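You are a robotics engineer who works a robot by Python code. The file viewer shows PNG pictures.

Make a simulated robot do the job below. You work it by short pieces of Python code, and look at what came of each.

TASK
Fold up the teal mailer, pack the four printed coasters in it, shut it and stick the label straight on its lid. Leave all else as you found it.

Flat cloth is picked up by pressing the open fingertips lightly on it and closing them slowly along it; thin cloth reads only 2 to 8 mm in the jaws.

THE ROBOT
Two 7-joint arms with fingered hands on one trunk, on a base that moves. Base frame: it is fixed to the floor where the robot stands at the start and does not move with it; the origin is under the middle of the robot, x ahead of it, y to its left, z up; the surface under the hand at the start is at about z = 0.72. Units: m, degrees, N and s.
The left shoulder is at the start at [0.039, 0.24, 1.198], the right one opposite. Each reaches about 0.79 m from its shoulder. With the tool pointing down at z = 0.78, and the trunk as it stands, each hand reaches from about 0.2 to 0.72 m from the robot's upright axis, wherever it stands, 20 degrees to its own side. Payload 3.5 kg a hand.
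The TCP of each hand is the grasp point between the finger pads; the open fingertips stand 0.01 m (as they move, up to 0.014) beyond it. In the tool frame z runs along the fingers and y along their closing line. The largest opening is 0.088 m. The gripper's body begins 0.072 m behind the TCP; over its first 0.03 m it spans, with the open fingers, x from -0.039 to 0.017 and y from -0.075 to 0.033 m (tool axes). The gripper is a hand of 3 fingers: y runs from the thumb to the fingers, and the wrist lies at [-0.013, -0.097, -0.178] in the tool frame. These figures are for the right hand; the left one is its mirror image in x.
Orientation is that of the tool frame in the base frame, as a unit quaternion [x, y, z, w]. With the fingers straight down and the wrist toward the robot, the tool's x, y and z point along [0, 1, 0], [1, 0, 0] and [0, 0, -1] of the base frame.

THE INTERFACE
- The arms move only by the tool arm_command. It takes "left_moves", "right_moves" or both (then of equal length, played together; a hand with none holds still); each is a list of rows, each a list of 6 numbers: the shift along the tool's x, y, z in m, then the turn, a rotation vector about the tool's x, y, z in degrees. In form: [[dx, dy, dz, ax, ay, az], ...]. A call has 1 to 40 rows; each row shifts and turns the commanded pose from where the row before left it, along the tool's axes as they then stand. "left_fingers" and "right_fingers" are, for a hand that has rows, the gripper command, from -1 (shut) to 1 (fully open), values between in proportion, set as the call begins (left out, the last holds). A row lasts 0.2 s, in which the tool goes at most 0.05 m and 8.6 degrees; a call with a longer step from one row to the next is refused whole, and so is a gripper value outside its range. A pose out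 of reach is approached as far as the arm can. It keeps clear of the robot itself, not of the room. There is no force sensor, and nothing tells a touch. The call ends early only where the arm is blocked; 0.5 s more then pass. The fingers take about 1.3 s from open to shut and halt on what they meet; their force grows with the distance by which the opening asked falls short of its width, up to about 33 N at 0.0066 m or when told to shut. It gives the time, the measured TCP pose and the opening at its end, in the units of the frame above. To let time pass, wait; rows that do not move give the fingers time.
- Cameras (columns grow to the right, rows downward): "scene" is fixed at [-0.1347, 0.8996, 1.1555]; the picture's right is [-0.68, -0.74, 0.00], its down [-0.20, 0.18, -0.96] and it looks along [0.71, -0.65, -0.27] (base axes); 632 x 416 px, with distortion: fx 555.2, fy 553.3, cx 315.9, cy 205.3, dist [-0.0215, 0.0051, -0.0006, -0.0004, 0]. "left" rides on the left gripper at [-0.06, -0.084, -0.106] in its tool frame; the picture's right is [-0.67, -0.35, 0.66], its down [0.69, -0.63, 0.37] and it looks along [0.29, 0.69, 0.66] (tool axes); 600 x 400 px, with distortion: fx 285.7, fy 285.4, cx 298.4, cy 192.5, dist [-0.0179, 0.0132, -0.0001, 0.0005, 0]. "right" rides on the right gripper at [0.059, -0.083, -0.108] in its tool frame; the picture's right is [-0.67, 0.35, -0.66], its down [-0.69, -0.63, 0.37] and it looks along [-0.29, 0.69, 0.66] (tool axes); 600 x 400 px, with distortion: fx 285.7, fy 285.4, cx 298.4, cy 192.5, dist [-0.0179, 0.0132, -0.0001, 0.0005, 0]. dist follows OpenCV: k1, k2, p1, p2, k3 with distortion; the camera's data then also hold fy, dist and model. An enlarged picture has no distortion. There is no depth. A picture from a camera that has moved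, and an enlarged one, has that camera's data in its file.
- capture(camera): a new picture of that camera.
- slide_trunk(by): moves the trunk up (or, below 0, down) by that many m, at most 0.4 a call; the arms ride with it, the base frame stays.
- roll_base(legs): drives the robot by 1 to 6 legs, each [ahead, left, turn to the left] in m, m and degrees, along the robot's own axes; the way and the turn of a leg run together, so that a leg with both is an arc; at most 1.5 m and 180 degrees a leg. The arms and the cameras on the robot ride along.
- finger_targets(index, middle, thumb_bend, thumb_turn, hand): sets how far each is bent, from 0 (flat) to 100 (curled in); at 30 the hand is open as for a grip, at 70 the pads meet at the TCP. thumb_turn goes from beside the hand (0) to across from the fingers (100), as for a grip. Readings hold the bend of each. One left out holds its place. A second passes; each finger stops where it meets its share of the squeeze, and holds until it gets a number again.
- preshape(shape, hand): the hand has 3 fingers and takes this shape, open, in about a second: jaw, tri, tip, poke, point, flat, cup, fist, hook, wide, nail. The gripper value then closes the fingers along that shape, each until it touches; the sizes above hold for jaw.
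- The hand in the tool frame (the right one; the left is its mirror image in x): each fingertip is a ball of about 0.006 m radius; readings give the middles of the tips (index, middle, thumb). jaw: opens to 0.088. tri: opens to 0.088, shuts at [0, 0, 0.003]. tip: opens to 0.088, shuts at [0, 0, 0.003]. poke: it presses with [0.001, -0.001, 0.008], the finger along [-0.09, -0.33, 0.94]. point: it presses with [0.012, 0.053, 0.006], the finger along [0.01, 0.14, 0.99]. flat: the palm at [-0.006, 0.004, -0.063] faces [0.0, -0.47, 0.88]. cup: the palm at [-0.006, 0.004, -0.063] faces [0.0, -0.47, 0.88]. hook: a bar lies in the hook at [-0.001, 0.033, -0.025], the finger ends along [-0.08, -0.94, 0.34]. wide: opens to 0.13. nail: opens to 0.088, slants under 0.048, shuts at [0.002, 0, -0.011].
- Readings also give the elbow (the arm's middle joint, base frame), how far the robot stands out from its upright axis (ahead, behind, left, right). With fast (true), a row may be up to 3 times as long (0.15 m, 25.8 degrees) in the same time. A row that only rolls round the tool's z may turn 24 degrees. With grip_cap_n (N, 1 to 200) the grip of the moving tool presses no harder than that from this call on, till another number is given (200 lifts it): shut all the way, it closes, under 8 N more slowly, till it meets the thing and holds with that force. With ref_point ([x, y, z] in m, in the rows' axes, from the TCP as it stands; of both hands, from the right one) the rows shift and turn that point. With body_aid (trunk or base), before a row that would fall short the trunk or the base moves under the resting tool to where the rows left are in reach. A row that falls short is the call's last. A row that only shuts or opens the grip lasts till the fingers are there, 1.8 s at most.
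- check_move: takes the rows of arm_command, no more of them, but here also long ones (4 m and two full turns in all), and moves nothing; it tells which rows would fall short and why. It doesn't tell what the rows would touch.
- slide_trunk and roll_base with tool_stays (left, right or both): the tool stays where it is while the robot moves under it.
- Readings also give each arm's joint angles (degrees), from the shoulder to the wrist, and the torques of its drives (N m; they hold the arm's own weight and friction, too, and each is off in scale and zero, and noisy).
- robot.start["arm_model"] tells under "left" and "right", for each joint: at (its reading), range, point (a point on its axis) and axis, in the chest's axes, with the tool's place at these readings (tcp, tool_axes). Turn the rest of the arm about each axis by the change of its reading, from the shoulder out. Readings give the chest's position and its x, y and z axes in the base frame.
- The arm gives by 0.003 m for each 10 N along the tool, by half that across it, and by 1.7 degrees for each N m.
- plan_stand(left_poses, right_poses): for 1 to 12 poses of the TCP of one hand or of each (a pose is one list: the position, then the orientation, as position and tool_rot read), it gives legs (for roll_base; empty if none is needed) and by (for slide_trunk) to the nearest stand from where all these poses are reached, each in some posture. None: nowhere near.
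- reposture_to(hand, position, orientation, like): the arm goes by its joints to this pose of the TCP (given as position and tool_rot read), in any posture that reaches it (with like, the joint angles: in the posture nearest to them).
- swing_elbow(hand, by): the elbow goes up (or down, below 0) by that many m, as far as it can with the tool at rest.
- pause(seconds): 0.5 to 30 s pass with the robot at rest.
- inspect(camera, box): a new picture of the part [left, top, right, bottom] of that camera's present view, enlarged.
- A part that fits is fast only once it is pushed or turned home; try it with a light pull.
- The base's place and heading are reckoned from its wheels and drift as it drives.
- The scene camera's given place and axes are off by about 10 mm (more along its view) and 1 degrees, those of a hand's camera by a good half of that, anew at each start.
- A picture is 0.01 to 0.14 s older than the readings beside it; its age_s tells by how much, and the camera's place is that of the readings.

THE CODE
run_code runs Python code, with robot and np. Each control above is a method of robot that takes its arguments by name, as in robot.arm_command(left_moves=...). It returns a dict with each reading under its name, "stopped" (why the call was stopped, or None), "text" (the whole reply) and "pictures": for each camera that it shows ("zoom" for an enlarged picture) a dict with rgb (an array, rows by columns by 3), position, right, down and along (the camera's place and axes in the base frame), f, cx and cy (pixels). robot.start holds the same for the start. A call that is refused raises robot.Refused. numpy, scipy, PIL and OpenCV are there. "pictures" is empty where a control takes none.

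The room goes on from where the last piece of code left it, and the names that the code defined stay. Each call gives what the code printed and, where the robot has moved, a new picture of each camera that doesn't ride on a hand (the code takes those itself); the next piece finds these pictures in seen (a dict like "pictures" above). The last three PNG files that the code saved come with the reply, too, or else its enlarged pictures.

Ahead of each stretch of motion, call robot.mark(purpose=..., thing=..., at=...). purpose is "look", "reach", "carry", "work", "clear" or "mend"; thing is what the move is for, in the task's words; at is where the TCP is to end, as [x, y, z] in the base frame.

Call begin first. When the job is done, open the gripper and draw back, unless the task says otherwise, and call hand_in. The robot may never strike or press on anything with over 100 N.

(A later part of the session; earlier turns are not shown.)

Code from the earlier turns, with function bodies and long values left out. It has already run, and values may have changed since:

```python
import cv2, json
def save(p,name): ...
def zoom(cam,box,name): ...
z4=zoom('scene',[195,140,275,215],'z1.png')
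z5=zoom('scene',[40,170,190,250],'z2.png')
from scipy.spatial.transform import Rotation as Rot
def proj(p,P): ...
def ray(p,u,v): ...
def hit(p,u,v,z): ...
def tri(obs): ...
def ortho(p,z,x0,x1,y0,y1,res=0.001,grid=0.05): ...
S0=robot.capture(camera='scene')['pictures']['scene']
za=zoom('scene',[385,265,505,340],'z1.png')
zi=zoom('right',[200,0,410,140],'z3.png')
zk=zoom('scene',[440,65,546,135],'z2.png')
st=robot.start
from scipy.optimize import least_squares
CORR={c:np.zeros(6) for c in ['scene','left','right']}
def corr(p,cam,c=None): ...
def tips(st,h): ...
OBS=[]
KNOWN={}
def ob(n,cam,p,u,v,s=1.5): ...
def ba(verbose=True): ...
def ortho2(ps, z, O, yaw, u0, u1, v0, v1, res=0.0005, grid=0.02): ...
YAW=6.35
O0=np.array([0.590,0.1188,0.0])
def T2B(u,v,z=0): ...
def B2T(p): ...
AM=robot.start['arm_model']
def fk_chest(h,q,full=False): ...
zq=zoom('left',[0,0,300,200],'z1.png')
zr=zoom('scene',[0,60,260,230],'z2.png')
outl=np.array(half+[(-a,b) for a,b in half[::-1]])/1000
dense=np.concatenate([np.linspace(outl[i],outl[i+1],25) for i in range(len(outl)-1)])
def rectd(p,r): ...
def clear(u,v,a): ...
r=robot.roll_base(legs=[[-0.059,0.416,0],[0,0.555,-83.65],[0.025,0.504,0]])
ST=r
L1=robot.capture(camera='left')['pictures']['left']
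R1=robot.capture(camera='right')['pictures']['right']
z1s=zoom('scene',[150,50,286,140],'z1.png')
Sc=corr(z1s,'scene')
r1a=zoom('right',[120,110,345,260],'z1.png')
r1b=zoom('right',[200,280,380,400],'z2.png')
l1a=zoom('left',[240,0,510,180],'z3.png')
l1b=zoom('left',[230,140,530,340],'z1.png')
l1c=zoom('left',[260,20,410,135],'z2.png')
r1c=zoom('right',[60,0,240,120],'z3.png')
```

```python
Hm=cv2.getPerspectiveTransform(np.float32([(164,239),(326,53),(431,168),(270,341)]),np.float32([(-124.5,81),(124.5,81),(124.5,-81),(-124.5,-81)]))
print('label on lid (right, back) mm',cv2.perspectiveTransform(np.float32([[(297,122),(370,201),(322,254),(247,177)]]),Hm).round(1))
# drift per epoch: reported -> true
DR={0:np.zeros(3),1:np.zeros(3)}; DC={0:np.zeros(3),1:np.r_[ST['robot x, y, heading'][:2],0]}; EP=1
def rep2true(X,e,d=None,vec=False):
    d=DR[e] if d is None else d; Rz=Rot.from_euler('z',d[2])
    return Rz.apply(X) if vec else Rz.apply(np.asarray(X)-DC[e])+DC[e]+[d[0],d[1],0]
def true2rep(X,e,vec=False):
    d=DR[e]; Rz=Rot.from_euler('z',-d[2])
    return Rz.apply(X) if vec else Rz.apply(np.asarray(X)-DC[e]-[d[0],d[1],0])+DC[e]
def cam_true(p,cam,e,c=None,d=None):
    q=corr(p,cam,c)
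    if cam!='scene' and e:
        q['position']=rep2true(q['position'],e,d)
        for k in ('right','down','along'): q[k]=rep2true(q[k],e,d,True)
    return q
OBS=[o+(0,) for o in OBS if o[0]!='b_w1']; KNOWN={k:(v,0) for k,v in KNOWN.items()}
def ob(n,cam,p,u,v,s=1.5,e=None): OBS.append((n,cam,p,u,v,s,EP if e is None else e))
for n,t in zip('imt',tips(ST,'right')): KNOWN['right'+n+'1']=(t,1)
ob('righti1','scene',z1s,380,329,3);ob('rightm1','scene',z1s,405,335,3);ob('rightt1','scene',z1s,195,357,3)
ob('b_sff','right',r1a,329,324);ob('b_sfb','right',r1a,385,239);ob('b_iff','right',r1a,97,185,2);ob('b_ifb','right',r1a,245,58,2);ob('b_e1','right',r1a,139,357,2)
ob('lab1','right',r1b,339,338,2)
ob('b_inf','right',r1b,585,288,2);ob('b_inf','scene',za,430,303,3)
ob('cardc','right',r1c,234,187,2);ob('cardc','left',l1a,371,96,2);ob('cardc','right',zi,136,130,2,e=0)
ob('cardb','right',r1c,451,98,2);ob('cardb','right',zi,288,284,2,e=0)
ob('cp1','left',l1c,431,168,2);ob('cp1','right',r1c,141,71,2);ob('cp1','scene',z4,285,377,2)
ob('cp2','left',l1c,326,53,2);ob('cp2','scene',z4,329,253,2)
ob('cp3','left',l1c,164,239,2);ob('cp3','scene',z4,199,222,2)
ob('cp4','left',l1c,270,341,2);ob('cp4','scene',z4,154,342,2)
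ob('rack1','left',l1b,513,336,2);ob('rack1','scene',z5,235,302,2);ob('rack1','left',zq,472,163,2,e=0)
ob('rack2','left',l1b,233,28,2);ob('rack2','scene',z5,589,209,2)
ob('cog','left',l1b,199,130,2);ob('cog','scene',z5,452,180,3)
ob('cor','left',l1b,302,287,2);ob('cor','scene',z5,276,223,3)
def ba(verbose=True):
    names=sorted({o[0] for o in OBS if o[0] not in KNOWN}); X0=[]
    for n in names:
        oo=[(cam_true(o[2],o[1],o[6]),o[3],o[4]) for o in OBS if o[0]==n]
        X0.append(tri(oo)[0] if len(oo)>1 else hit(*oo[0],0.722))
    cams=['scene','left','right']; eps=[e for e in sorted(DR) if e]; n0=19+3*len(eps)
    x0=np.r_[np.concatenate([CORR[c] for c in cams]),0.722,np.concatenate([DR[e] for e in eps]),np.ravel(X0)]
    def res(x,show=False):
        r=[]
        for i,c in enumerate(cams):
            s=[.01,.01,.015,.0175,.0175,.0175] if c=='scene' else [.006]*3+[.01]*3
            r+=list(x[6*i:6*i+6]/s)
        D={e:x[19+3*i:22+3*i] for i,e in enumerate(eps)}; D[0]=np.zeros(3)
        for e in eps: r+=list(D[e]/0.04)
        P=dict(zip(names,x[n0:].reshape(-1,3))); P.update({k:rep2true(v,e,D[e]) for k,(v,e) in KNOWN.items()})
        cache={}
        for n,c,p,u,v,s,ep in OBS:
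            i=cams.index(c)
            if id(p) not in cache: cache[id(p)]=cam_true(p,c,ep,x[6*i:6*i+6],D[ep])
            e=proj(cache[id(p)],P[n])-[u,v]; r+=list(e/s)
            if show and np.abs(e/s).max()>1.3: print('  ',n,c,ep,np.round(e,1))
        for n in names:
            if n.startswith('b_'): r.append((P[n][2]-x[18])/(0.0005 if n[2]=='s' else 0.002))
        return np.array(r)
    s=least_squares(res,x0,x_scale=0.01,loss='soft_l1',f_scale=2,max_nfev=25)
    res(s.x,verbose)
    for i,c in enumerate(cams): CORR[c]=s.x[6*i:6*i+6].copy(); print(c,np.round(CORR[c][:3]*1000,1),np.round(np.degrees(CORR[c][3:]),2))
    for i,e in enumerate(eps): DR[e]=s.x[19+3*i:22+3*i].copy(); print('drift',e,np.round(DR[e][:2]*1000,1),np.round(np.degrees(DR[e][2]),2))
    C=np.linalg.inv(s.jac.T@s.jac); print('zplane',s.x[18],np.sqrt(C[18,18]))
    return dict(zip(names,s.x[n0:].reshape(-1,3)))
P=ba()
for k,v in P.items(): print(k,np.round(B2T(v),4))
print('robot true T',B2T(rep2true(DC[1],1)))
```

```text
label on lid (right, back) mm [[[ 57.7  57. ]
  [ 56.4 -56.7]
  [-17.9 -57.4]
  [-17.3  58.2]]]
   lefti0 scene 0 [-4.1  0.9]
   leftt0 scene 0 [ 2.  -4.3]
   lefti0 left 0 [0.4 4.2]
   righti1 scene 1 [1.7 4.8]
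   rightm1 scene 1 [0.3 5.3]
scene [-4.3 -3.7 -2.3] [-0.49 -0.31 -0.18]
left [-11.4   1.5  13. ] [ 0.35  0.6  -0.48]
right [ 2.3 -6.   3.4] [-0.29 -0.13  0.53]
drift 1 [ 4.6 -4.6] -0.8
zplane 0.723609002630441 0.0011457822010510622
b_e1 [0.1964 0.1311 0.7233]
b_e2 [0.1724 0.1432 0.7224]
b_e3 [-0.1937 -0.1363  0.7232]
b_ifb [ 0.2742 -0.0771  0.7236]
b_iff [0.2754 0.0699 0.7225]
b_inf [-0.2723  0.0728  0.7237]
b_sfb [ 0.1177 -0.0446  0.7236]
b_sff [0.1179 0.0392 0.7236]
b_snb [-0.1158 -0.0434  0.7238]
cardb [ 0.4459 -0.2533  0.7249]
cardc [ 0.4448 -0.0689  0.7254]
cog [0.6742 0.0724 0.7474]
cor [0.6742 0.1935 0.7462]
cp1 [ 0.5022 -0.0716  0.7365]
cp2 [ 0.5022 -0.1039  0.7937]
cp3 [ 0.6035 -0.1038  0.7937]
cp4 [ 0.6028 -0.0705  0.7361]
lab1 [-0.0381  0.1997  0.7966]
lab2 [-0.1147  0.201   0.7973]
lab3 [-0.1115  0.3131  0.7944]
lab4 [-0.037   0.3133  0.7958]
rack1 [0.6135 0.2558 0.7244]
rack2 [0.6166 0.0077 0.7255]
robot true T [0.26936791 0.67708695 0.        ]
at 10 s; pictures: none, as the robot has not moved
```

```python
src=r'''
import numpy as np, cv2
from PIL import Image
from scipy.spatial.transform import Rotation as Rot, Slerp, RotationSpline
from scipy.interpolate import PchipInterpolator
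ZT=0.7206
RW=Rot.from_euler('z',YAW-90,degrees=True)   # W (X=-v, Y=u) -> true base
def W2t(p): return RW.apply(p)+O0
def t2W(p): return RW.inv().apply(np.asarray(p)-O0)
def W2rep(p,R=None):
    q=true2rep(W2t(p),EP)
    return q if R is None else (q,Rot.from_euler('z',-DR[EP][2])*RW*R)
def rep2W(p,R=None):
    q=t2W(rep2true(p,EP))
    return q if R is None else (q,RW.inv()*Rot.from_euler('z',DR[EP][2])*R)
def camW(p,cam,e=None):
    q=cam_true(p,cam,EP if e is None else e); q['position']=t2W(q['position'])
    for k in ('right','down','along'): q[k]=RW.inv().apply(q[k])
    return q
def meas(h,s=None):
    s=ST if s is None else s
    return rep2W(np.array(s[h+'_position']),Rot.from_quat(s[h+'_tool_rot']))
def tipsW(h,s=None):
    s=ST if s is None else s
    p,R=meas(h,s); return R.apply(s[h+'_fingertips'])+p
RD=Rot.from_matrix(np.array([[0,1,0],[1,0,0],[0,0,-1.]]).T)
def rx(a): return Rot.from_euler('x',a,degrees=True)
def ry(a): return Rot.from_euler('y',a,degrees=True)
def rz(a): return Rot.from_euler('z',a,degrees=True)
def ori(yaw=0,tilt=0,roll=0):
    # yaw about up; tilt>0: fingers point ahead (along yaw); roll>0: fingers point to the left of that
    return rz(yaw)*rx(roll)*ry(-tilt)*RD
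def rows_from(p,R,poses):
    rows=[]
    for q,S in poses:
        rows.append([float(x) for x in np.r_[R.inv().apply(q-p),np.degrees((R.inv()*S).as_rotvec())]]); p,R=q,S
    return rows
def spline(keys,ns):
    # keys: list of (p,R); ns: rows between keys. smooth interpolation
    t=np.r_[0,np.cumsum(ns)].astype(float); Pp=np.array([k[0] for k in keys]); R0=keys[len(keys)//2][1]
    Q=np.array([k[1].as_quat() for k in keys])
    for i in range(1,len(Q)):
        if Q[i]@Q[i-1]<0: Q[i]=-Q[i]
    tt=np.arange(1,t[-1]+0.5); pp=PchipInterpolator(t,Pp)(tt); qq=PchipInterpolator(t,Q)(tt)
    return [(p,Rot.from_quat(q)) for p,q in zip(pp,qq)]
def path(keys,v=0.035,w=6.5):
    v=np.broadcast_to(v,len(keys)-1)
    ns=[max(1,int(np.ceil(max(np.linalg.norm(b[0]-a[0])/vi,np.degrees((a[1].inv()*b[1]).magnitude())/w)-1e-6))) for a,b,vi in zip(keys,keys[1:],v)]
    for it in range(30):
        ps=spline(keys,ns); r=np.array(rows_from(*keys[0],ps)); bad=(np.linalg.norm(r[:,:3],axis=1)>0.049)|(np.linalg.norm(r[:,3:],axis=1)>8.5)
        if not bad.any(): return ps
        seg=np.repeat(np.arange(len(ns)),ns)
        for s in set(seg[bad]): ns[s]+=1
    return ps
def retime(ps,p0,n):
    ks=[p0]+list(ps); t=np.linspace(0,len(ps),n+1)[1:]
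    Pp=np.array([k[0] for k in ks]); sl=Slerp(np.arange(len(ks)),Rot.concatenate([k[1] for k in ks]))
    return [(np.array([np.interp(x,np.arange(len(ks)),Pp[:,i]) for i in range(3)]),sl(x)) for x in t]
def pad(l,r):
    if l and r:
        n=max(len(l),len(r)); l=l+[l[-1]]*(n-len(l)); r=r+[r[-1]]*(n-len(r))
    return l,r
def check(left=None,right=None):
    left,right=pad(left,right); kw={}
    for h,ps in (('left',left),('right',right)):
        if ps:
            if len(ps)>40: ps=retime(ps,CMD[h],40)
            kw[h+'_moves']=rows_from(*CMD[h],ps)
    r=robot.check_move(**kw); print(r['text']); return r
def report():
    for h in ('left','right'):
        p,R=meas(h); e=p-CMD[h][0]
        print(h,'W',np.round(p,4),'err mm',np.round(e*1000,1),'rot',np.round(np.degrees((R*CMD[h][1].inv()).as_rotvec()),1),'gap',ST[h+'_finger_gap'],'bend',ST[h+'_bend'],'q',np.round(ST[h+'_joint angles']).astype(int),'elbow',np.round(rep2W(np.array(ST[h+'_elbow'])),2))
def go(left=None,right=None,lf=None,rf=None,quiet=False,**kw):
    global ST
    left,right=pad(left,right); n=len(left or right); k=int(np.ceil(n/40)); m=int(np.ceil(n/k))
    for i in range(0,n,m):
        a=dict(kw)
        for h,ps,f in (('left',left,lf),('right',right,rf)):
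            if ps:
                a[h+'_moves']=rows_from(*CMD[h],ps[i:i+m])
                if f is not None and i==0: a[h+'_fingers']=float(f)
        r=robot.arm_command(**a); ST=r; LOG.append(r)
        for h,ps in (('left',left),('right',right)):
            if ps: CMD[h]=ps[i:i+m][-1]
        extra={k:v for k,v in r.items() if k not in robot.start}
        if r['stopped'] or extra:
            print('!!',r['stopped'],extra)
            if r['stopped'] or any('short' in k for k in extra): report(); return False
    if not quiet: report()
    return True
def mark(purpose,thing,pW): robot.mark(purpose=purpose,thing=thing,at=[round(float(x),3) for x in W2rep(pW)])
def snap(cam,box=None,name=None):
    p=robot.capture(camera=cam)['pictures'][cam] if box is None else robot.inspect(camera=cam,box=[int(b) for b in box])['pictures']['zoom']
    q=camW(p,cam); q['raw']=p
    if name: Image.fromarray(p['rgb']).save(name)
    return q
# ---- arm model
def chestW(s=None):
    s=ST if s is None else s
    return rep2W(np.array(s['chest position']),Rot.from_matrix(np.array(s['chest axes']).T))
def ik_step(h,q,p,R,ch,iters=25,wt=None):
    cp,cR=ch; pc=cR.inv().apply(p-cp); Rc=(cR.inv()*R).as_matrix(); rg=np.array(AM[h]['range']); q=np.array(q,float)
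    for _ in range(iters):
        t,A,pts,axs=fk_chest(h,q,True)
        e=np.r_[pc-t,0.3*Rot.from_matrix(Rc@A.T).as_rotvec()]
        if np.linalg.norm(e)<3e-4: break
        J=np.r_[np.cross(axs,t-pts).T,0.3*axs.T]
        m=np.minimum(q-rg[:,0],rg[:,1]-q); Wt=np.diag(np.clip(m/25,0.05,1))
        dq=Wt@J.T@np.linalg.solve(J@Wt@J.T+1e-4*np.eye(6),e); dq=np.degrees(dq); dq*=min(1,15/np.abs(dq).max())
        q=np.clip(q+dq,rg[:,0],rg[:,1])
    t,A,pts,axs=fk_chest(h,q,True)
    return q,np.linalg.norm(e),cR.apply(pts)+cp
def ik_path(h,ps,q=None,ch=None,every=3):
    q=ST[h+'_joint angles'] if q is None else q; ch=chestW() if ch is None else ch
    for i,(p,R) in enumerate(ps):
        q,e,pts=ik_step(h,q,p,R,ch)
        if every and (i%every==0 or i==len(ps)-1): print(i,np.round(q).astype(int),'err %.3f'%e,'elbow',np.round(pts[3],2),'wrist',np.round(pts[5],2))
    return q
# ---- mailer model. Box frame: X to the back, Y left, Z up from table; mm
def mirror(pl): return [(x,-y) for x,y in pl][::-1]
def sym(pl): return pl+mirror(pl)
PAN={'base':(None,None,None,sym([(-79.5,123),(79.5,123)])),
 'front':('base',(-79.5,0),(0,1),sym([(-152,120),(-79.5,120)])),
 'back':('base',(79.5,0),(0,-1),sym([(79.5,120),(152.5,120)])),
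 'lid':('back',(152.5,0),(0,-1),sym([(152.5,111.5),(307,111.5)])),
 'tuck':('lid',(307,0),(0,-1),sym([(307,107),(350,107),(362,102),(367,90)]))}
for S,sg in (('L',1),('R',-1)):
    f=(lambda pl:pl) if sg>0 else mirror
    PAN['earF'+S]=('front',(0,120*sg),(sg,0),f([(-149,120),(-146,170),(-134,195),(-86,195),(-82,191),(-82,120)]))
    PAN['earB'+S]=('back',(0,120*sg),(sg,0),f([(82,120),(82,191),(86,195),(134,195),(146,170),(149,120)]))
    PAN['side'+S]=('base',(0,123*sg),(sg,0),f([(-80,123),(-80,196),(80,196),(80,123)]))
    PAN['sp'+S]=('side'+S,(0,196*sg),(sg,0),f([(-76,196),(-76,202.5),(76,202.5),(76,196)]))
    PAN['in'+S]=('sp'+S,(0,202.5*sg),(sg,0),f([(-76,202.5),(-73.5,274),(-56,274),(-55,277),(-29,277),(-28,274),(28,274),(29,277),(55,277),(56,274),(73.5,274),(76,202.5)]))
    PAN['wing'+S]=('lid',(0,111.5*sg),(sg,0),f([(155,111.5),(157,125),(165,139),(178,152),(197,165),(222,176),(279,176),(300,111.5)]))
def pantf(n,A,B):
    par,pt,ax,_=PAN[n]
    if par is None: return rz(B[2]),np.array([B[0],B[1],ZT+0.0015])
    R,t=pantf(par,A,B); pt=np.r_[pt,0]/1000; Ri=Rot.from_rotvec(np.r_[ax,0]*np.radians(A.get(n,0)))
    return R*Ri,t+R.apply(pt-Ri.apply(pt))
def panpt(n,x,y,z=0,A=None,B=None):
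    R,t=pantf(n,ANG if A is None else A,BOX if B is None else B); return R.apply(np.array([x,y,z])/1000)+t
def polys(A=None,B=None,z=0):
    out={}
    for n in PAN:
        R,t=pantf(n,ANG if A is None else A,BOX if B is None else B); pl=np.array(PAN[n][3],float); out[n]=R.apply(np.c_[pl,np.full(len(pl),z)]/1000)+t
    return out
def bx(x,y,z,B=None):
    B=BOX if B is None else B
    return rz(B[2]).apply(np.array([x,y,z])/1000)+[B[0],B[1],ZT]
def xb(p,B=None):
    B=BOX if B is None else B
    return rz(-B[2]).apply(np.asarray(p)-[B[0],B[1],ZT])*1000
def overlay(p,name,A=None,B=None,k=1.5,pts=None,only=None,z=1.5):
    im=cv2.resize(p['rgb'],None,fx=k,fy=k,interpolation=cv2.INTER_CUBIC)
    for n,pl in polys(A,B,z).items():
        if only is not None and n not in only: continue
        d=np.concatenate([np.linspace(pl[i],pl[(i+1)%len(pl)],6) for i in range(len(pl))]); uv=(proj(p,d)+0.5)*k-0.5
        for a,b in zip(uv,uv[1:]):
            if np.isfinite(a).all() and np.isfinite(b).all() and max(np.abs(a).max(),np.abs(b).max())<5000: cv2.line(im,tuple(np.round(a*8).astype(int)),tuple(np.round(b*8).astype(int)),(255,40,40),1,cv2.LINE_AA,3)
    for t in (pts if pts is not None else []):
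        uv=(proj(p,t)+0.5)*k-0.5
        if np.isfinite(uv).all(): cv2.circle(im,tuple(np.round(uv).astype(int)),int(k*0.006*p['f']/np.linalg.norm(t-p['position'])),(255,255,0),1,cv2.LINE_AA)
    Image.fromarray(im).save(name)
def look(cam,c,rad,name=None):
    p=snap(cam); uv=proj(p,c); s=rad*p['f']/np.linalg.norm(c-p['position']); H_,W_=p['rgb'].shape[:2]
    return snap(cam,[max(0,uv[0]-1.5*s),max(0,uv[1]-s),min(W_,uv[0]+1.5*s),min(H_,uv[1]+s)],name)
'''
open('lib.py','w').write(src); exec(src)
LOG=[]; CMD={h:meas(h) for h in ('left','right')}; ANG={}
BOX=np.r_[t2W((P['b_sff']+P['b_snb'])/2)[:2],0]; d=t2W(P['b_sfb'])-t2W(P['b_snb']); BOX[2]=np.degrees(np.arctan2(d[1],d[0]))-90; print(BOX)
report(); print(chestW())
overlay(camW(R1,'right'),'o1.png',k=2); overlay(snap('scene',[235,200,515,350]),'o2.png',k=2)
def intool(p,cam,e,s,h):
    q=cam_true(p,cam,e); tp=rep2true(np.array(s[h+'_position']),e); Rm=Rot.from_euler('z',DR[e][2])*Rot.from_quat(s[h+'_tool_rot'])
    q['position']=Rm.inv().apply(q['position']-tp)
    for k in ('right','down','along'): q[k]=Rm.inv().apply(q[k])
    return q
a=intool(zk,'scene',0,st,'right'); b=intool(z1s,'scene',1,ST,'right')
for n,ua,ub in [('ttip',(402,332),(195,357)),('tIP',(394,275),(198,308)),('tMCP',(372,187),(209,233)),('tbase',(340,70),(222,140)),('itip',(131,305),(380,329)),('iDIP',(148,272),(368,300)),('iPIP',(170,215),(350,250)),('iMCP',(203,103),(322,170)),('mPIP',(155,195),(407,245))]:
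    X,e=tri([(a,*ua),(b,*ub)]); print(n,np.round(X*1000,1),e)
```

```text
[ 0.00208034  0.0010627  -0.30501249]
left W [-0.2311  0.6375  0.921 ] err mm [0. 0. 0.] rot [0. 0. 0.] gap 0.0878 bend [30.0, 30.0, 30.0, 97.0] q [  10   43    6  118   68 -100   48] elbow [-0.59  0.71  0.98]
right W [-0.2217  0.18    1.023 ] err mm [0. 0. 0.] rot [0. 0. 0.] gap 0.0875 bend [30.0, 30.0, 30.0, 97.0] q [ 38  -9  -9 121  92 162 119] elbow [-0.46  0.11  0.96]
(array([-0.68146518,  0.26981631,  1.2003    ]), Rotation.from_matrix(array([[ 0.99611352,  0.00106916,  0.08807219],
                            [-0.00118177,  0.99999855,  0.00122645],
                            [-0.08807075, -0.00132576,  0.99611334]])))
ttip [ -0.4 -49.    1.3] [array([-0.2, -1.8]), array([-0.2,  1.5])]
tIP [  1.2 -45.2 -17. ] [array([-0.2, -1.8]), array([-0.2,  1.5])]
tMCP [  4.  -36.  -44.8] [array([-0.1, -1.6]), array([-0.1,  1.4])]
tbase [  8.8 -23.8 -80.4] [array([-0. ,  2.3]), array([ 0. , -1.9])]
itip [ 6.7 49.5  0.4] [array([-0.2, -2.4]), array([-0.2,  2. ])]
iDIP [  6.8  43.7 -11.7] [array([-0.3, -3.3]), array([-0.3,  2.7])]
iPIP [  7.9  36.1 -32.1] [array([-0.2, -4.5]), array([-0.3,  3.8])]
iMCP [  9.6  25.2 -67.3] [array([0. , 3.8]), array([ 0.1, -3.2])]
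mPIP [ -8.4  52.8 -35.5] [array([-0. , -0.3]), array([-0. ,  0.3])]
at 10 s; pictures: o1.png, o2.png
```

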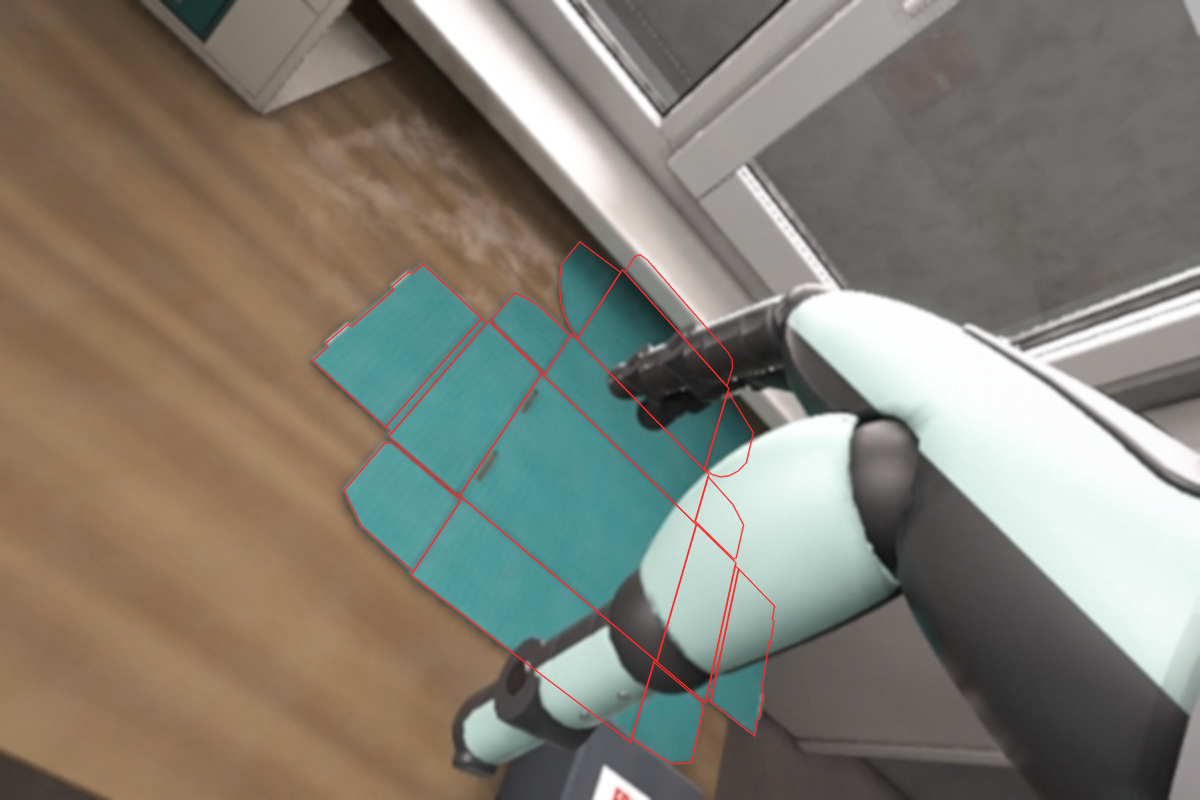

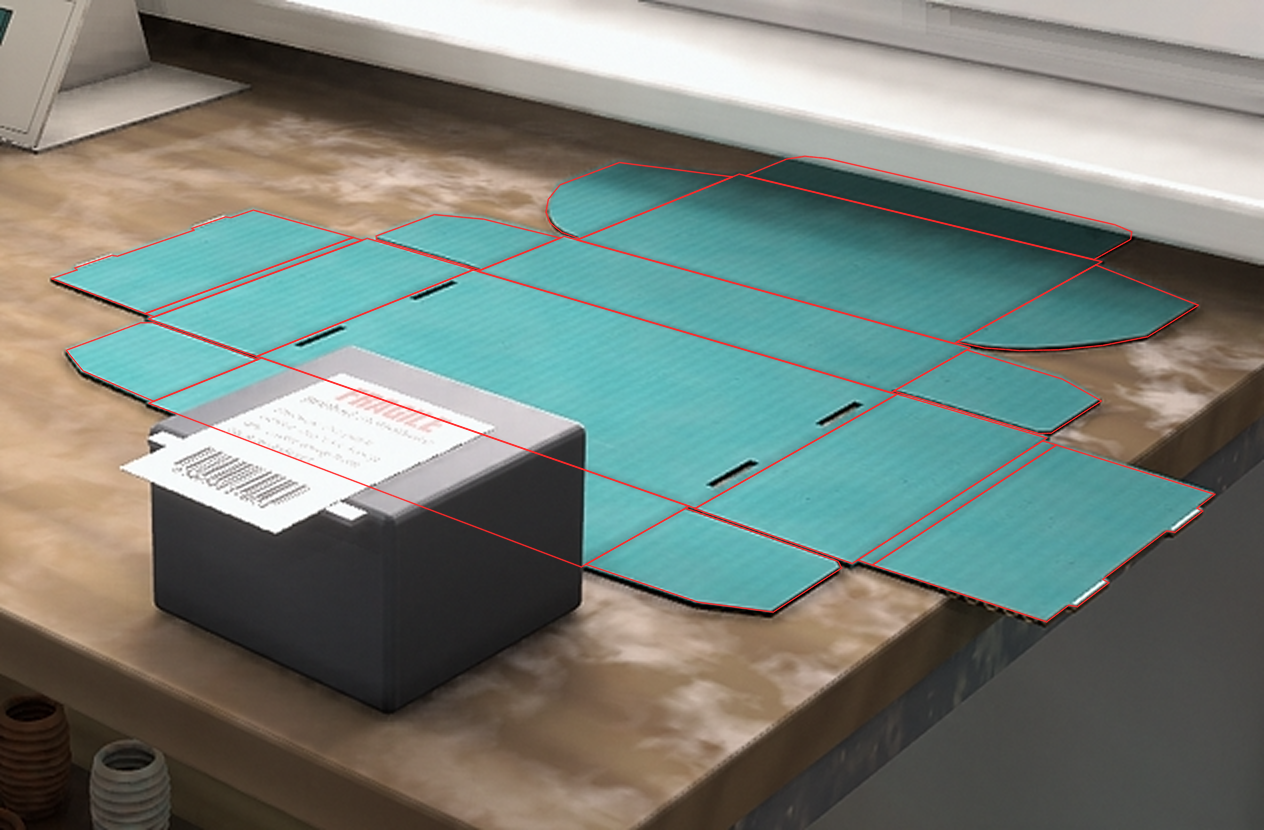

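```python
from scipy.optimize import minimize
def clear2(u,v,a):
    c,s=np.cos(np.radians(a)),np.sin(np.radians(a)); p=dense@np.array([[c,s],[-s,c]])+[u,v]
    return 1000*np.array([rectd(p,(-0.137,-0.017,0.171,0.282)),rectd(p,(0.445,0.8,-0.3,-0.069)),rectd(p,(0.613,0.85,0.0,0.26))])
w0=np.array([BOX[1],-BOX[0],BOX[2]]); wE=np.array([0.29,0.238,-3.0])
def mk(x): return np.vstack([w0,x.reshape(-1,3)*[.01,.01,1],wE])
def cost(x):
    W_=mk(x); s=PchipInterpolator(np.arange(len(W_)),W_)(np.linspace(0,len(W_)-1,41))
    c=np.array([clear2(*k) for k in s]); d=np.diff(s*[100,100,0.25],2,axis=0)
    return np.sum(np.exp(-c/6))+3*np.sum(d**2)
x0=(np.array([[0.09,0.003,1.5],[0.17,0.02,2],[0.235,0.06,-2],[0.272,0.11,-4],[0.28,0.175,-6]])*[100,100,1]).ravel()
o=minimize(cost,x0,method='L-BFGS-B',options=dict(maxiter=60,eps=0.02)); WP=mk(o.x); print(np.round(WP,3))
sp=PchipInterpolator(np.arange(len(WP)),WP)
for t in np.linspace(0,len(WP)-1,19): print(np.round(sp(t),3),np.round(clear2(*sp(t))))
def dragpose(w,z=0.7266):
    B=np.array([-w[1],w[0],w[2]]); p=bx(-15,-10,0,B); p[2]=z; return p,rz(B[2])*ori(0,1.0)
p0,R0_=dragpose(w0)
appr=path([CMD['right'],(p0+[-0.01,0.01,0.06],R0_),(p0+[0,0,0.02],R0_)],v=[0.04,0.02])
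drag=[dragpose(sp(t)) for t in np.linspace(0,len(WP)-1,23)]
check(right=appr+drag)
ch=chestW(); ch=(ch[0]-[0,0,0.07],ch[1])
q=ik_path('right',appr+drag,ch=ch)
```

```text
[[ 1.0000e-03 -2.0000e-03 -3.0500e-01]
 [ 8.9000e-02 -6.0000e-03  4.6720e+00]
 [ 1.6900e-01  1.8000e-02  7.9210e+00]
 [ 2.3700e-01  6.8000e-02  3.1740e+00]
 [ 2.8400e-01  1.2400e-01 -9.5340e+00]
 [ 2.9600e-01  1.8100e-01 -1.6958e+01]
 [ 2.9000e-01  2.3800e-01 -3.0000e+00]]
[ 0.001 -0.002 -0.305] [ 20. 167. 335.]
[ 0.031 -0.005  1.559] [ 25. 136. 305.]
[ 0.06  -0.006  3.232] [ 29. 107. 275.]
[ 0.089 -0.006  4.672] [ 33.  78. 246.]
[ 1.170e-01 -2.000e-03  6.097e+00] [ 34.  53. 217.]
[1.44e-01 7.00e-03 7.37e+00] [ 35.  43. 188.]
[0.169 0.018 7.921] [ 31.  50. 161.]
[0.193 0.032 7.203] [ 26.  41. 137.]
[0.216 0.05  5.429] [ 27.  22. 115.]
[0.237 0.068 3.174] [42. 14. 96.]
[ 0.256  0.086 -0.451] [ 9. 15. 80.]
[ 0.273  0.105 -5.363] [18. 17. 58.]
[ 0.284  0.124 -9.534] [28. 24. 46.]
[  0.29    0.143 -12.847] [29. 33. 39.]
[  0.294   0.162 -15.728] [28. 42. 35.]
[  0.296   0.181 -16.958] [29. 46. 33.]
[  0.295   0.2   -15.165] [29. 39. 34.]
[  0.294   0.219 -10.271] [28. 24. 36.]
[ 0.29   0.238 -3.   ] [27. 16. 44.]
right hand would fall short: row 15, 23, 26, 27, 28, 29, 30, 31, 32, 33, 34 (row 15: the arm is stretched; short by 0.011 m and 0.0 degrees; another posture of the arm reaches the last pose; with body_aid the robot looks for a place from which the rows are in reach)
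right fingertips at the last pose, as now bent (base frame): [[0.849, 0.359, 0.728], [0.835, 0.357, 0.727], [0.837, 0.458, 0.727]]
0 [ 48 -15   4 116  84 163 105] err 0.000 elbow [-0.44  0.14  0.93] wrist [-0.29  0.14  1.17]
3 [ 44  -3  10 101 129 124 137] err 0.000 elbow [-0.43  0.07  0.91] wrist [-0.22  0.08  1.1 ]
6 [ 46  -2  21  83 143  99 142] err 0.000 elbow [-0.42  0.06  0.91] wrist [-0.16  0.03  1.03]
9 [ 49   1  29  66 150  81 144] err 0.000 elbow [-0.41  0.05  0.93] wrist [-0.13 -0.    0.98]
12 [ 52   3  34  52 154  67 146] err 0.000 elbow [-0.4   0.04  0.94] wrist [-0.11 -0.02  0.93]
15 [ 54   2  36  43 155  58 149] err 0.000 elbow [-0.39  0.05  0.95] wrist [-0.11  0.    0.9 ]
18 [ 56  -3  32  41 153  56 153] err 0.000 elbow [-0.39  0.07  0.95] wrist [-0.11  0.06  0.9 ]
21 [ 53 -10  27  47 149  59 156] err 0.000 elbow [-0.41  0.11  0.94] wrist [-0.13  0.12  0.9 ]
24 [ 46 -19  21  58 139  63 164] err 0.000 elbow [-0.45  0.15  0.92] wrist [-0.17  0.19  0.9 ]
27 [ 38 -23  13  66 123  68 172] err 0.071 elbow [-0.48  0.16  0.9 ] wrist [-0.2   0.22  0.9 ]
30 [ 29 -23   1  73 111  79 172] err 0.144 elbow [-0.52  0.16  0.88] wrist [-0.24  0.24  0.89]
33 [ 19 -23 -12  82 107  85 172] err 0.152 elbow [-0.56  0.16  0.87] wrist [-0.29  0.26  0.89]
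36 [  5 -23 -20  95 118  80 172] err 0.061 elbow [-0.62  0.16  0.85] wrist [-0.35  0.26  0.89]
at 10 s; pictures: scene
```

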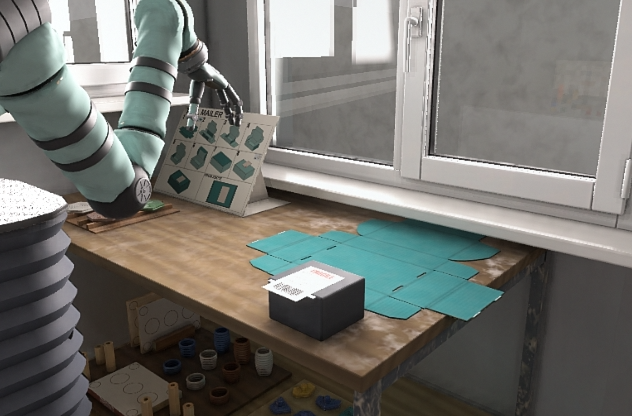

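```python
def cost(x):
    W_=mk(x); s=PchipInterpolator(np.arange(len(W_)),W_)(np.linspace(0,len(W_)-1,73))
    c=np.array([clear2(*k) for k in s]); d=np.diff(s*[100,100,0.6],2,axis=0)
    return np.sum(np.exp(-c/4))+2*np.sum(d**2)+2e-4*np.sum(s[:,2]**2)
wE=np.array([0.287,0.238,-4.0])
x0=(np.array([[0.09,0.0,2],[0.17,0.02,3],[0.235,0.06,1],[0.274,0.11,-4],[0.28,0.175,-7]])*[100,100,1]).ravel()
o=minimize(cost,x0,method='L-BFGS-B',options=dict(maxiter=60,eps=0.02)); WP=mk(o.x); np.set_printoptions(suppress=True); print(np.round(WP,3))
sp=PchipInterpolator(np.arange(len(WP)),WP)
print(np.min([clear2(*sp(t)) for t in np.linspace(0,len(WP)-1,200)],0))
def sols(h,p,R,ch,n=24,seed=0):
    rs=np.random.RandomState(seed); out=[]; rg=np.array(AM[h]['range'])
    for i in range(n):
        q0=np.array([rs.uniform(-10,50),rs.uniform(0,60),rs.uniform(-30,30),rs.uniform(50,120),rs.uniform(-150,150),rs.choice([-1,1])*rs.uniform(40,130),rs.uniform(-150,150)])
        q,e,pts=ik_step(h,q0,p,R,ch,40)
        if e<1e-3: out.append((np.minimum(q-rg[:,0],rg[:,1]-q).min(),q,pts[3]))
    return out
def best(h,p,R,ch,name=''):
    o=sols(h,p,R,ch); s=name.ljust(10)
    for sg in (-1,1):
        c=[k for k in o if k[1][5]*sg>0]
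        if c: k=max(c,key=lambda k:k[0]); s+=' | m%3d %s el%s'%(k[0],np.round(k[1]).astype(int),np.round(k[2],2))
        else: s+=' | none'
    print(s)
BF=np.array([-0.238,0.287,-4.0])
for n,p,R in [('drag0',)+dragpose(w0),('drag1',)+dragpose(wE),('front',bx(-125,-50,20,BF),ry(-35)*ori(55)),('backear',bx(115,-155,30,BF),ori(86,25)),('pinch0',bx(115,-120,55,BF),ori(86,0,20)),('pinch1',bx(25,-120,35,BF),ori(86,0,-40)),('side',bx(0,-230,25,BF),ori(86,20)),('roll',bx(0,-115,50,BF),ori(86,-10)),('label',np.array([-0.30,-0.075,0.797]),ori(0,65)),('label2',bx(-45,-20,85,BF),ori(-4,60))]:
    best('right',p,R,ch,n)
```

```text
[[  0.001  -0.002  -0.305]
 [  0.082  -0.014   1.688]
 [  0.156   0.005   3.817]
 [  0.221   0.057   4.427]
 [  0.275   0.107  -5.188]
 [  0.286   0.176 -10.8  ]
 [  0.287   0.238  -4.   ]]
[ 6.83874359 10.49611874 43.41360812]
drag0      | m 42 [  74   37 -103   44   84  -25   50] el[-0.35 -0.07  1.06] | m 12 [ 55   1  45  44 152  58 144] el[-0.39  0.05  0.95]
drag1      | m 35 [  37   13  -59   97   31 -107  107] el[-0.46  0.01  0.88] | m 12 [  22    0  -43   96  130  101 -159] el[-0.53  0.06  0.85]
front      | m 21 [-20   5 -36 122  10 -42 -30] el[-0.76  0.02  0.85] | m  5 [  15   35  -70  124  132   61 -167] el[-0.58 -0.12  0.87]
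backear    | m 41 [ 45  23 -16  44 123 -93 -66] el[-0.41 -0.05  0.94] | m 42 [ 67  39 -94  45 -23  67  46] el[-0.37 -0.08  1.03]
pinch0     | none | none
pinch1     | m 34 [ 10  15 -18 109  54 -69 -58] el[-0.59 -0.04  0.84] | m  4 [  20   36  -38  110 -159   52  116] el[-0.54 -0.13  0.89]
side       | m 41 [ 20  38 -14  84 122 -90 -54] el[-0.53 -0.14  0.9 ] | m 59 [ 23  47 -27  84 -95  78  76] el[-0.52 -0.17  0.93]
roll       | m 47 [ 44  37 -46  96  94 -87  -9] el[-0.43 -0.11  0.95] | m 41 [  55   44  -63   97 -122   71  130] el[-0.4  -0.12  1.  ]
label      | m 12 [-18  50 -27 108 -93 -56 159] el[-0.72 -0.19  0.94] | m 36 [-25  23  -3 107  18  30 -12] el[-0.77 -0.09  0.88]
label2     | m 32 [ 12  10 -65  98 -62 -87 116] el[-0.59  0.01  0.83] | m 29 [   5    6  -60   98   65   77 -111] el[-0.63  0.02  0.83]
at 10 s; pictures: none, as the robot has not moved
```

```python
mark('reach','teal mailer',p0)
ST=robot.slide_trunk(by=-0.09); print(ST['stopped'],ST['trunk travel left (down, up)'],ST['stands out'])
CMD={h:meas(h) for h in ('left','right')}; report(); ch=chestW(); print(ch[0],ch[1].as_euler('zyx',degrees=True))
# widest path on a grid
import heapq
us=np.arange(0,0.312,0.004); vs=np.arange(-0.01,0.246,0.004); as_=np.arange(-9,7.1,1.0)
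dense=np.concatenate([np.linspace(outl[i],outl[i+1],12) for i in range(len(outl)-1)])
def rd(px,py,r): return np.hypot(np.maximum(np.maximum(r[0]-px,px-r[1]),0),np.maximum(np.maximum(r[2]-py,py-r[3]),0)).min(-1)
G=np.zeros((len(us),len(vs),len(as_)))
for k,a in enumerate(as_):
    c,s=np.cos(np.radians(a)),np.sin(np.radians(a)); p=dense@np.array([[c,s],[-s,c]])
    px=us[:,None,None]+p[:,0]; py=vs[None,:,None]+p[:,1]
    G[:,:,k]=1000*np.minimum(rd(px,py,(-0.137,-0.017,0.171,0.282)),rd(px,py,(0.445,0.8,-0.3,-0.069)))
for j in range(0,len(vs),3):
    g=G[35:,j,:]; i,k=np.unravel_index(g.argmax(),g.shape)
    g2=G[60:,j,:]; i2,k2=np.unravel_index(g2.argmax(),g2.shape)
    print('v %.3f best u %.3f a %d cl %.0f | u>0.24: u %.3f a %d cl %.0f'%(vs[j],us[35+i],as_[k],g.max(),us[60+i2],as_[k2],g2.max()), '| a=-3: %.3f %.0f'%(us[60+G[60:,j,6].argmax()],G[60:,j,6].max()))
```

```text
None [-0.186, 0.269] [0.532, 0.239, 0.6, 0.312]
left W [-0.2321  0.6367  0.8314] err mm [0. 0. 0.] rot [0. 0. 0.] gap 0.0878 bend [30.0, 30.0, 30.0, 97.0] q [  7  71  -3 124  69 -77  61] elbow [-0.58  0.79  1.  ]
right W [-0.215   0.1791  0.899 ] err mm [0. 0. 0.] rot [0. 0. 0.] gap 0.0875 bend [30.0, 30.0, 30.0, 97.0] q [ 39 -13  -8 123  85 165 112] elbow [-0.46  0.12  0.85]
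[-0.65103949  0.26972891  1.107     ] [-0.06141947 11.06920384 -0.08700856]
v -0.010 best u 0.140 a 7 cl 31 | u>0.24: u 0.240 a -9 cl 0 | a=-3: 0.240 0
v 0.002 best u 0.140 a 7 cl 38 | u>0.24: u 0.240 a 3 cl 3 | a=-3: 0.240 0
v 0.014 best u 0.192 a 7 cl 38 | u>0.24: u 0.240 a 1 cl 8 | a=-3: 0.240 0
v 0.026 best u 0.200 a 7 cl 34 | u>0.24: u 0.240 a -1 cl 12 | a=-3: 0.240 7
v 0.038 best u 0.212 a 0 cl 32 | u>0.24: u 0.240 a -3 cl 15 | a=-3: 0.240 15
v 0.050 best u 0.212 a -1 cl 36 | u>0.24: u 0.240 a -5 cl 20 | a=-3: 0.240 16
v 0.062 best u 0.216 a 0 cl 34 | u>0.24: u 0.240 a -3 cl 17 | a=-3: 0.240 17
v 0.074 best u 0.216 a 3 cl 31 | u>0.24: u 0.240 a 2 cl 16 | a=-3: 0.240 9
v 0.086 best u 0.216 a 5 cl 27 | u>0.24: u 0.240 a 2 cl 19 | a=-3: 0.264 7
v 0.098 best u 0.216 a 6 cl 22 | u>0.24: u 0.272 a -4 cl 13 | a=-3: 0.268 11
v 0.110 best u 0.276 a -7 cl 18 | u>0.24: u 0.276 a -7 cl 18 | a=-3: 0.268 11
v 0.122 best u 0.280 a -9 cl 24 | u>0.24: u 0.280 a -9 cl 24 | a=-3: 0.268 10
v 0.134 best u 0.280 a -9 cl 23 | u>0.24: u 0.280 a -9 cl 23 | a=-3: 0.268 10
v 0.146 best u 0.284 a -9 cl 22 | u>0.24: u 0.284 a -9 cl 22 | a=-3: 0.268 9
v 0.158 best u 0.284 a -9 cl 22 | u>0.24: u 0.284 a -9 cl 22 | a=-3: 0.272 9
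v 0.170 best u 0.284 a -9 cl 20 | u>0.24: u 0.284 a -9 cl 20 | a=-3: 0.272 9
v 0.182 best u 0.284 a -9 cl 19 | u>0.24: u 0.284 a -9 cl 19 | a=-3: 0.272 10
v 0.194 best u 0.288 a -9 cl 20 | u>0.24: u 0.288 a -9 cl 20 | a=-3: 0.272 10
v 0.206 best u 0.288 a -9 cl 22 | u>0.24: u 0.288 a -9 cl 22 | a=-3: 0.272 10
v 0.218 best u 0.288 a -9 cl 22 | u>0.24: u 0.288 a -9 cl 22 | a=-3: 0.272 9
v 0.230 best u 0.288 a -9 cl 22 | u>0.24: u 0.288 a -9 cl 22 | a=-3: 0.276 13
v 0.242 best u 0.288 a 2 cl 26 | u>0.24: u 0.288 a 2 cl 26 | a=-3: 0.284 21
at 12 s; pictures: scene
```

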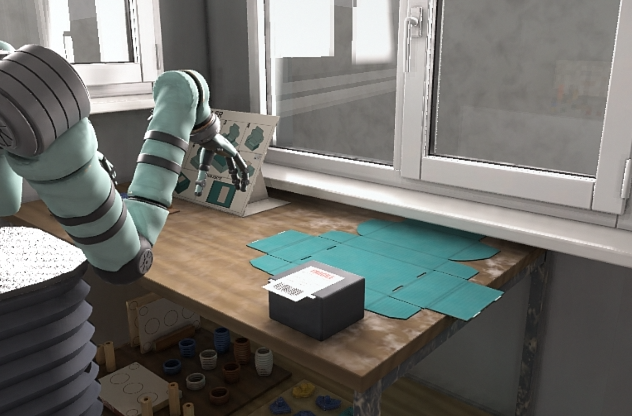

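```python
print(ST['left_joint torques'],ST['right_joint torques'])
L2=snap('left',None,'l.png'); l2a=snap('left',[0,0,240,160],'z1.png')
Image.fromarray(cv2.resize(L1['rgb'][60:180,0:180],None,fx=5,fy=5,interpolation=cv2.INTER_CUBIC)).save('z2.png')
```

```text
[5.93, 5.99, 6.8, 1.03, -0.16, 0.25, -0.05] [7.71, -2.9, -0.66, 2.89, 0.02, -0.08, 0.06]
at 12 s; pictures: l.png, z1.png, z2.png
```

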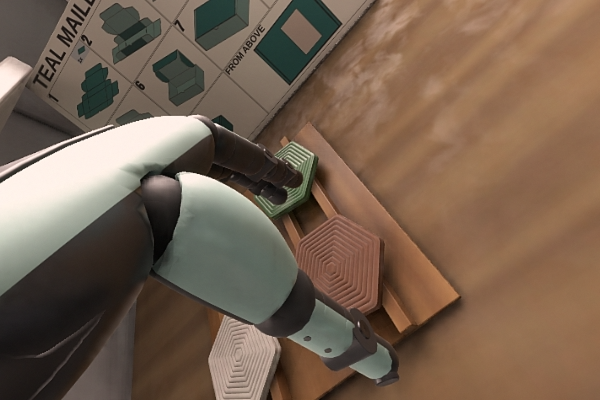

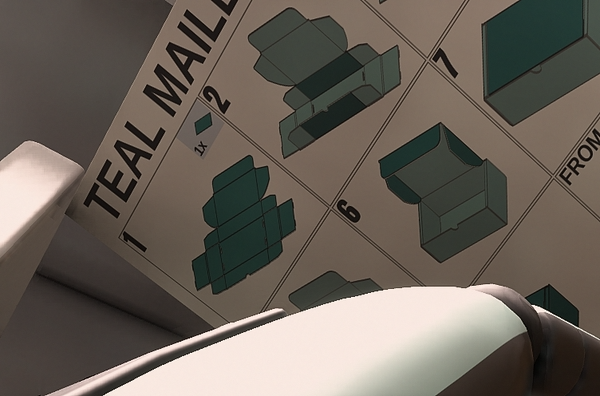

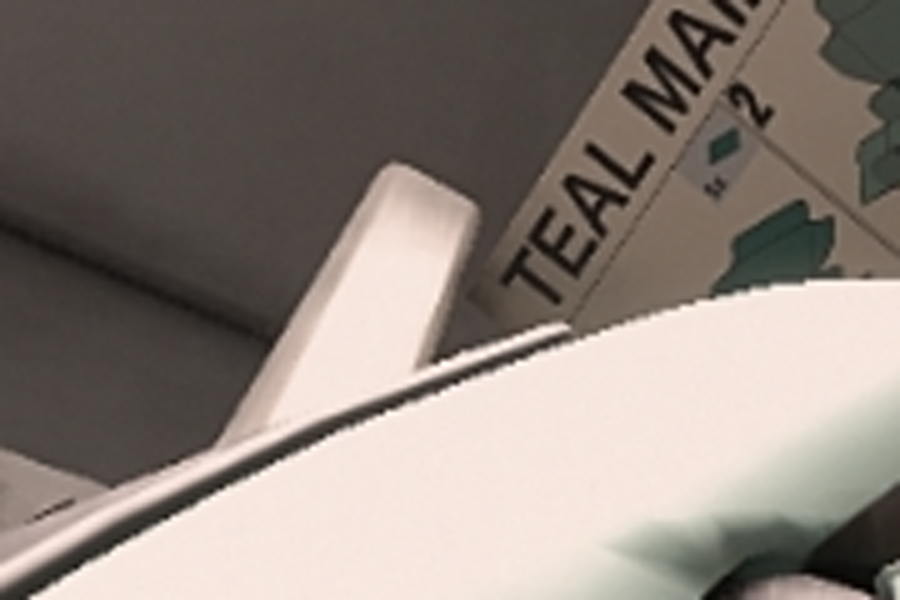

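```python
L1w=camW(L1,'left'); zrw=camW(zr,'scene')
print(tri([(L1w,395/5-0.4,60+162/5-0.4),(l2a,27,140),(zrw,485,86)]))
print(tri([(L1w,481/5-0.4,60+210/5-0.4),(l2a,84,170),(zrw,485,107)]))
WP=np.array([w0,[0.085,0.0,2],[0.16,0.016,3.5],[0.215,0.05,1.5],[0.255,0.085,-1],[0.277,0.118,-6.5],[0.284,0.175,-8.5],[0.288,0.238,-6]])
sp=PchipInterpolator(np.arange(len(WP)),WP)
for t in np.linspace(0,len(WP)-1,29): print(np.round(sp(t),3),np.round(clear2(*sp(t))),end=' ; ')
print()
pa=p0+[-0.01,0.005,0.075]
for m,q,el in sorted(sols('right',pa,R0_,ch,60),key=lambda k:k[2][2]):
    if q[5]<0 and m>10: print(round(m),np.round(q).astype(int),np.round(el,2))
```

```text
(array([0.25731685, 0.85354533, 1.00914698]), [array([-1.5,  0.4]), array([ 0.7, -2.5]), array([0.2, 1.3])])
(array([0.25469972, 0.85271769, 0.98243154]), [array([-0.7,  0.5]), array([ 0. , -2.1]), array([0.2, 0.7])])
[ 0.001 -0.002 -0.305] [ 20. 167. 335.] ; [ 0.023 -0.002  0.351] [ 21. 145. 313.] ; [ 0.044 -0.002  0.959] [ 22. 124. 292.] ; [ 0.065 -0.001  1.511] [ 22. 103. 271.] ; [0.085 0.    2.   ] [ 23.  83. 251.] ; [0.105 0.002 2.49 ] [ 22.  64. 231.] ; [0.124 0.006 2.977] [ 24.  46. 211.] ; [0.143 0.011 3.351] [ 22.  32. 192.] ; [0.16  0.016 3.5  ] [ 19.  29. 174.] ; [0.175 0.023 3.292] [ 18.  33. 159.] ; [0.19  0.031 2.778] [ 16.  38. 144.] ; [0.203 0.041 2.125] [ 20.  42. 131.] ; [0.215 0.05  1.5  ] [ 34.  32. 120.] ; [0.226 0.059 0.958] [ 41.  21. 109.] ; [0.237 0.068 0.402] [31. 12. 98.] ; [ 0.247  0.076 -0.23 ] [19. 10. 89.] ; [ 0.255  0.085 -1.   ] [ 7. 13. 80.] ; [ 0.262  0.093 -2.205] [ 6. 15. 72.] ; [ 0.268  0.101 -3.813] [13. 16. 65.] ; [ 0.273  0.109 -5.389] [18. 17. 58.] ; [ 0.277  0.118 -6.5  ] [21. 18. 54.] ; [ 0.279  0.13  -7.225] [22. 19. 52.] ; [ 0.281  0.144 -7.867] [22. 20. 49.] ; [ 0.283  0.16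  -8.325] [22. 20. 48.] ; [ 0.284  0.175 -8.5  ] [20. 20. 46.] ; [ 0.285  0.19  -8.332] [20. 20. 45.] ; [ 0.286  0.206 -7.844] [21. 19. 44.] ; [ 0.287  0.222 -7.059] [22. 16. 44.] ; [ 0.288  0.238 -6.   ] [23. 15. 44.] ; 
31 [ 49   8  18  78  30 -92  22] [-0.39  0.01  0.88]
32 [ 49   9  17  77  31 -92  23] [-0.39  0.01  0.88]
30 [ 49   7  20  78  29 -92  21] [-0.39  0.02  0.88]
36 [ 48  13  12  77  35 -92  27] [-0.39 -0.01  0.88]
27 [ 51   4  25  78  25 -92  17] [-0.39  0.04  0.89]
25 [ 52   2  28  78  23 -92  14] [-0.39  0.05  0.89]
23 [ 53   0  32  78  20 -92  11] [-0.39  0.06  0.89]
47 [ 47  24  -3  77  45 -88  37] [-0.4  -0.06  0.9 ]
47 [ 47  24  -3  77  45 -88  37] [-0.4  -0.06  0.9 ]
48 [ 47  25  -4  77  45 -88  38] [-0.4  -0.06  0.9 ]
18 [ 57  -5  41  78  14 -90   4] [-0.38  0.08  0.9 ]
17 [ 57  -6  42  78  12 -90   3] [-0.38  0.09  0.9 ]
17 [ 58  -6  43  78  12 -90   2] [-0.38  0.09  0.9 ]
15 [ 59  -8  46  78  10 -89   0] [-0.38  0.1   0.91]
52 [ 48  29  -9  77  48 -86  41] [-0.39 -0.08  0.91]
54 [ 48  31 -12  77  49 -85  43] [-0.39 -0.08  0.91]
56 [ 48  33 -15  77  51 -84  45] [-0.39 -0.09  0.92]
56 [ 49  33 -15  77  51 -83  45] [-0.39 -0.09  0.92]
61 [ 50  38 -23  78  55 -80  49] [-0.39 -0.11  0.94]
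64 [ 51  41 -26  78  56 -78  51] [-0.39 -0.12  0.95]
66 [ 54  45 -34  78  59 -74  54] [-0.38 -0.13  0.97]
66 [ 56  47 -39  78  61 -72  56] [-0.38 -0.14  0.98]
66 [ 61  52 -50  78  64 -66  60] [-0.38 -0.15  1.  ]
65 [ 69  57 -65  79  67 -58  65] [-0.37 -0.16  1.04]
65 [ 78  59 -81  79  69 -50  69] [-0.36 -0.15  1.08]
42 [  92   58 -105   79   71  -38   76] [-0.34 -0.13  1.12]
at 12 s; pictures: none, as the robot has not moved
```

```python
hov=(np.array([-0.20,0.46,0.80]),ori(-65,0))
lp=path([CMD['left'],(np.array([-0.215,0.54,0.82]),ori(-25,0)),hov],v=0.03,w=7.5)
check(left=lp); ik_path('left',lp)
mark('reach','teal mailer',hov[0])
go(left=lp); print(ST['stands out'])
ch=chestW(); q0=np.array(ST['right_joint angles'])
qg,e,_=ik_step('right',[48,30,-10,77,48,-86,42],pa,R0_,ch); print(qg,e)
for t in np.linspace(0,1,11):
    tcp,A,pts,_=fk_chest('right',q0+t*(qg-q0),True); print(np.round(ch[1].apply(tcp)+ch[0],2),np.round(ch[1].apply(pts[[3,5]])+ch[0],2).tolist())
```

```text
every row is in reach
left fingertips at the last pose, as now bent (base frame): [[0.981, 0.355, 0.799], [0.988, 0.343, 0.798], [1.068, 0.404, 0.8]]
0 [ 11  69  -8 124  69 -76  57] err 0.000 elbow [-0.56  0.79  0.99] wrist [-0.32  0.63  1.01]
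3 [ 22  64 -18 122  74 -75  41] err 0.000 elbow [-0.52  0.77  0.97] wrist [-0.3   0.59  1.  ]
6 [ 30  60 -24 116  83 -73  20] err 0.000 elbow [-0.49  0.75  0.96] wrist [-0.27  0.57  0.99]
9 [ 37  55 -29 107  97 -76  -4] err 0.000 elbow [-0.46  0.73  0.95] wrist [-0.23  0.55  0.98]
!! None {"left joints allow a turn about the tool's z of": [240.0, -140.0]}
left W [-0.201   0.4596  0.7998] err mm [-1.  -0.4 -0.2] rot [-0.4  0.  -0. ] gap 0.0878 bend [30.0, 30.0, 30.0, 97.0] q [ 37  55 -29 108  97 -76  -3] elbow [-0.46  0.73  0.95]
right W [-0.2149  0.1788  0.8981] err mm [ 0.2 -0.2 -0.9] rot [ 0.   0.1 -0. ] gap 0.0875 bend [30.0, 30.0, 30.0, 97.0] q [ 39 -13  -8 123  84 165 112] elbow [-0.46  0.12  0.85]
[0.533, 0.239, 0.538, 0.312]
[ 47.51816933  29.62795231  -9.84673759  78.08956436  48.77232242
 -86.08009735  42.11578222] 9.275495903155615e-05
[-0.22  0.18  0.9 ] [[-0.46, 0.12, 0.85], [-0.3, 0.16, 1.08]]
[-0.18  0.07  0.92] [[-0.45, 0.1, 0.85], [-0.28, 0.16, 1.07]]
[-0.16 -0.    0.98] [[-0.44, 0.08, 0.85], [-0.26, 0.16, 1.06]]
[-0.14 -0.03  1.07] [[-0.43, 0.06, 0.85], [-0.24, 0.15, 1.04]]
[-0.12  0.    1.15] [[-0.42, 0.04, 0.86], [-0.22, 0.14, 1.03]]
[-0.1   0.07  1.19] [[-0.42, 0.02, 0.86], [-0.2, 0.12, 1.02]]
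[-0.06  0.15  1.16] [[-0.41, -0.0, 0.87], [-0.18, 0.1, 1.01]]
[-0.02  0.19  1.08] [[-0.4, -0.02, 0.88], [-0.16, 0.08, 0.99]]
[0.   0.18 0.97] [[-0.4, -0.04, 0.88], [-0.15, 0.05, 0.99]]
[0.01 0.11 0.87] [[-0.4, -0.06, 0.9], [-0.13, 0.02, 0.98]]
[-0.02 -0.    0.8 ] [[-0.39, -0.08, 0.91], [-0.12, -0.02, 0.98]]
at 15 s; pictures: scene
```

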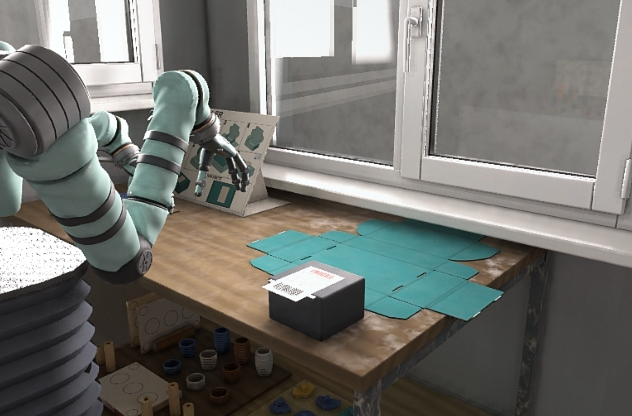

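```python
src2=r'''
def repost(h,p,R,like=None):
    global ST
    q,S=W2rep(p,R); kw={} if like is None else dict(like=[float(x) for x in like])
    r=robot.reposture_to(hand=h,position=[float(x) for x in q],orientation=[float(x) for x in S.as_quat()],**kw); ST=r; LOG.append(r)
    print(r['stopped'],{k:v for k,v in r.items() if k not in robot.start}); CMD[h]=(p,R); report()
'''
exec(src2)
mark('reach','teal mailer',p0)
try: repost('right',pa,R0_,qg)
except robot.Refused as e: print('refused',e)
print(ST['time'],chestW()[0])
```

```text
None {}
left W [-0.2006  0.4591  0.8002] err mm [-0.6 -0.9  0.2] rot [-0.3  0.  -0. ] gap 0.0878 bend [30.0, 30.0, 30.0, 97.0] q [ 37  55 -29 108  97 -76  -3] elbow [-0.46  0.73  0.95]
right W [-0.0222 -0.0017  0.8016] err mm [0.7 2.1 0. ] rot [ 0.1  0.2 -0.1] gap 0.0878 bend [30.0, 30.0, 30.0, 97.0] q [ 47  30 -10  79  49 -87  43] elbow [-0.39 -0.08  0.91]
19.7 [-0.64973784  0.26805388  1.106     ]
at 20 s; pictures: scene
```

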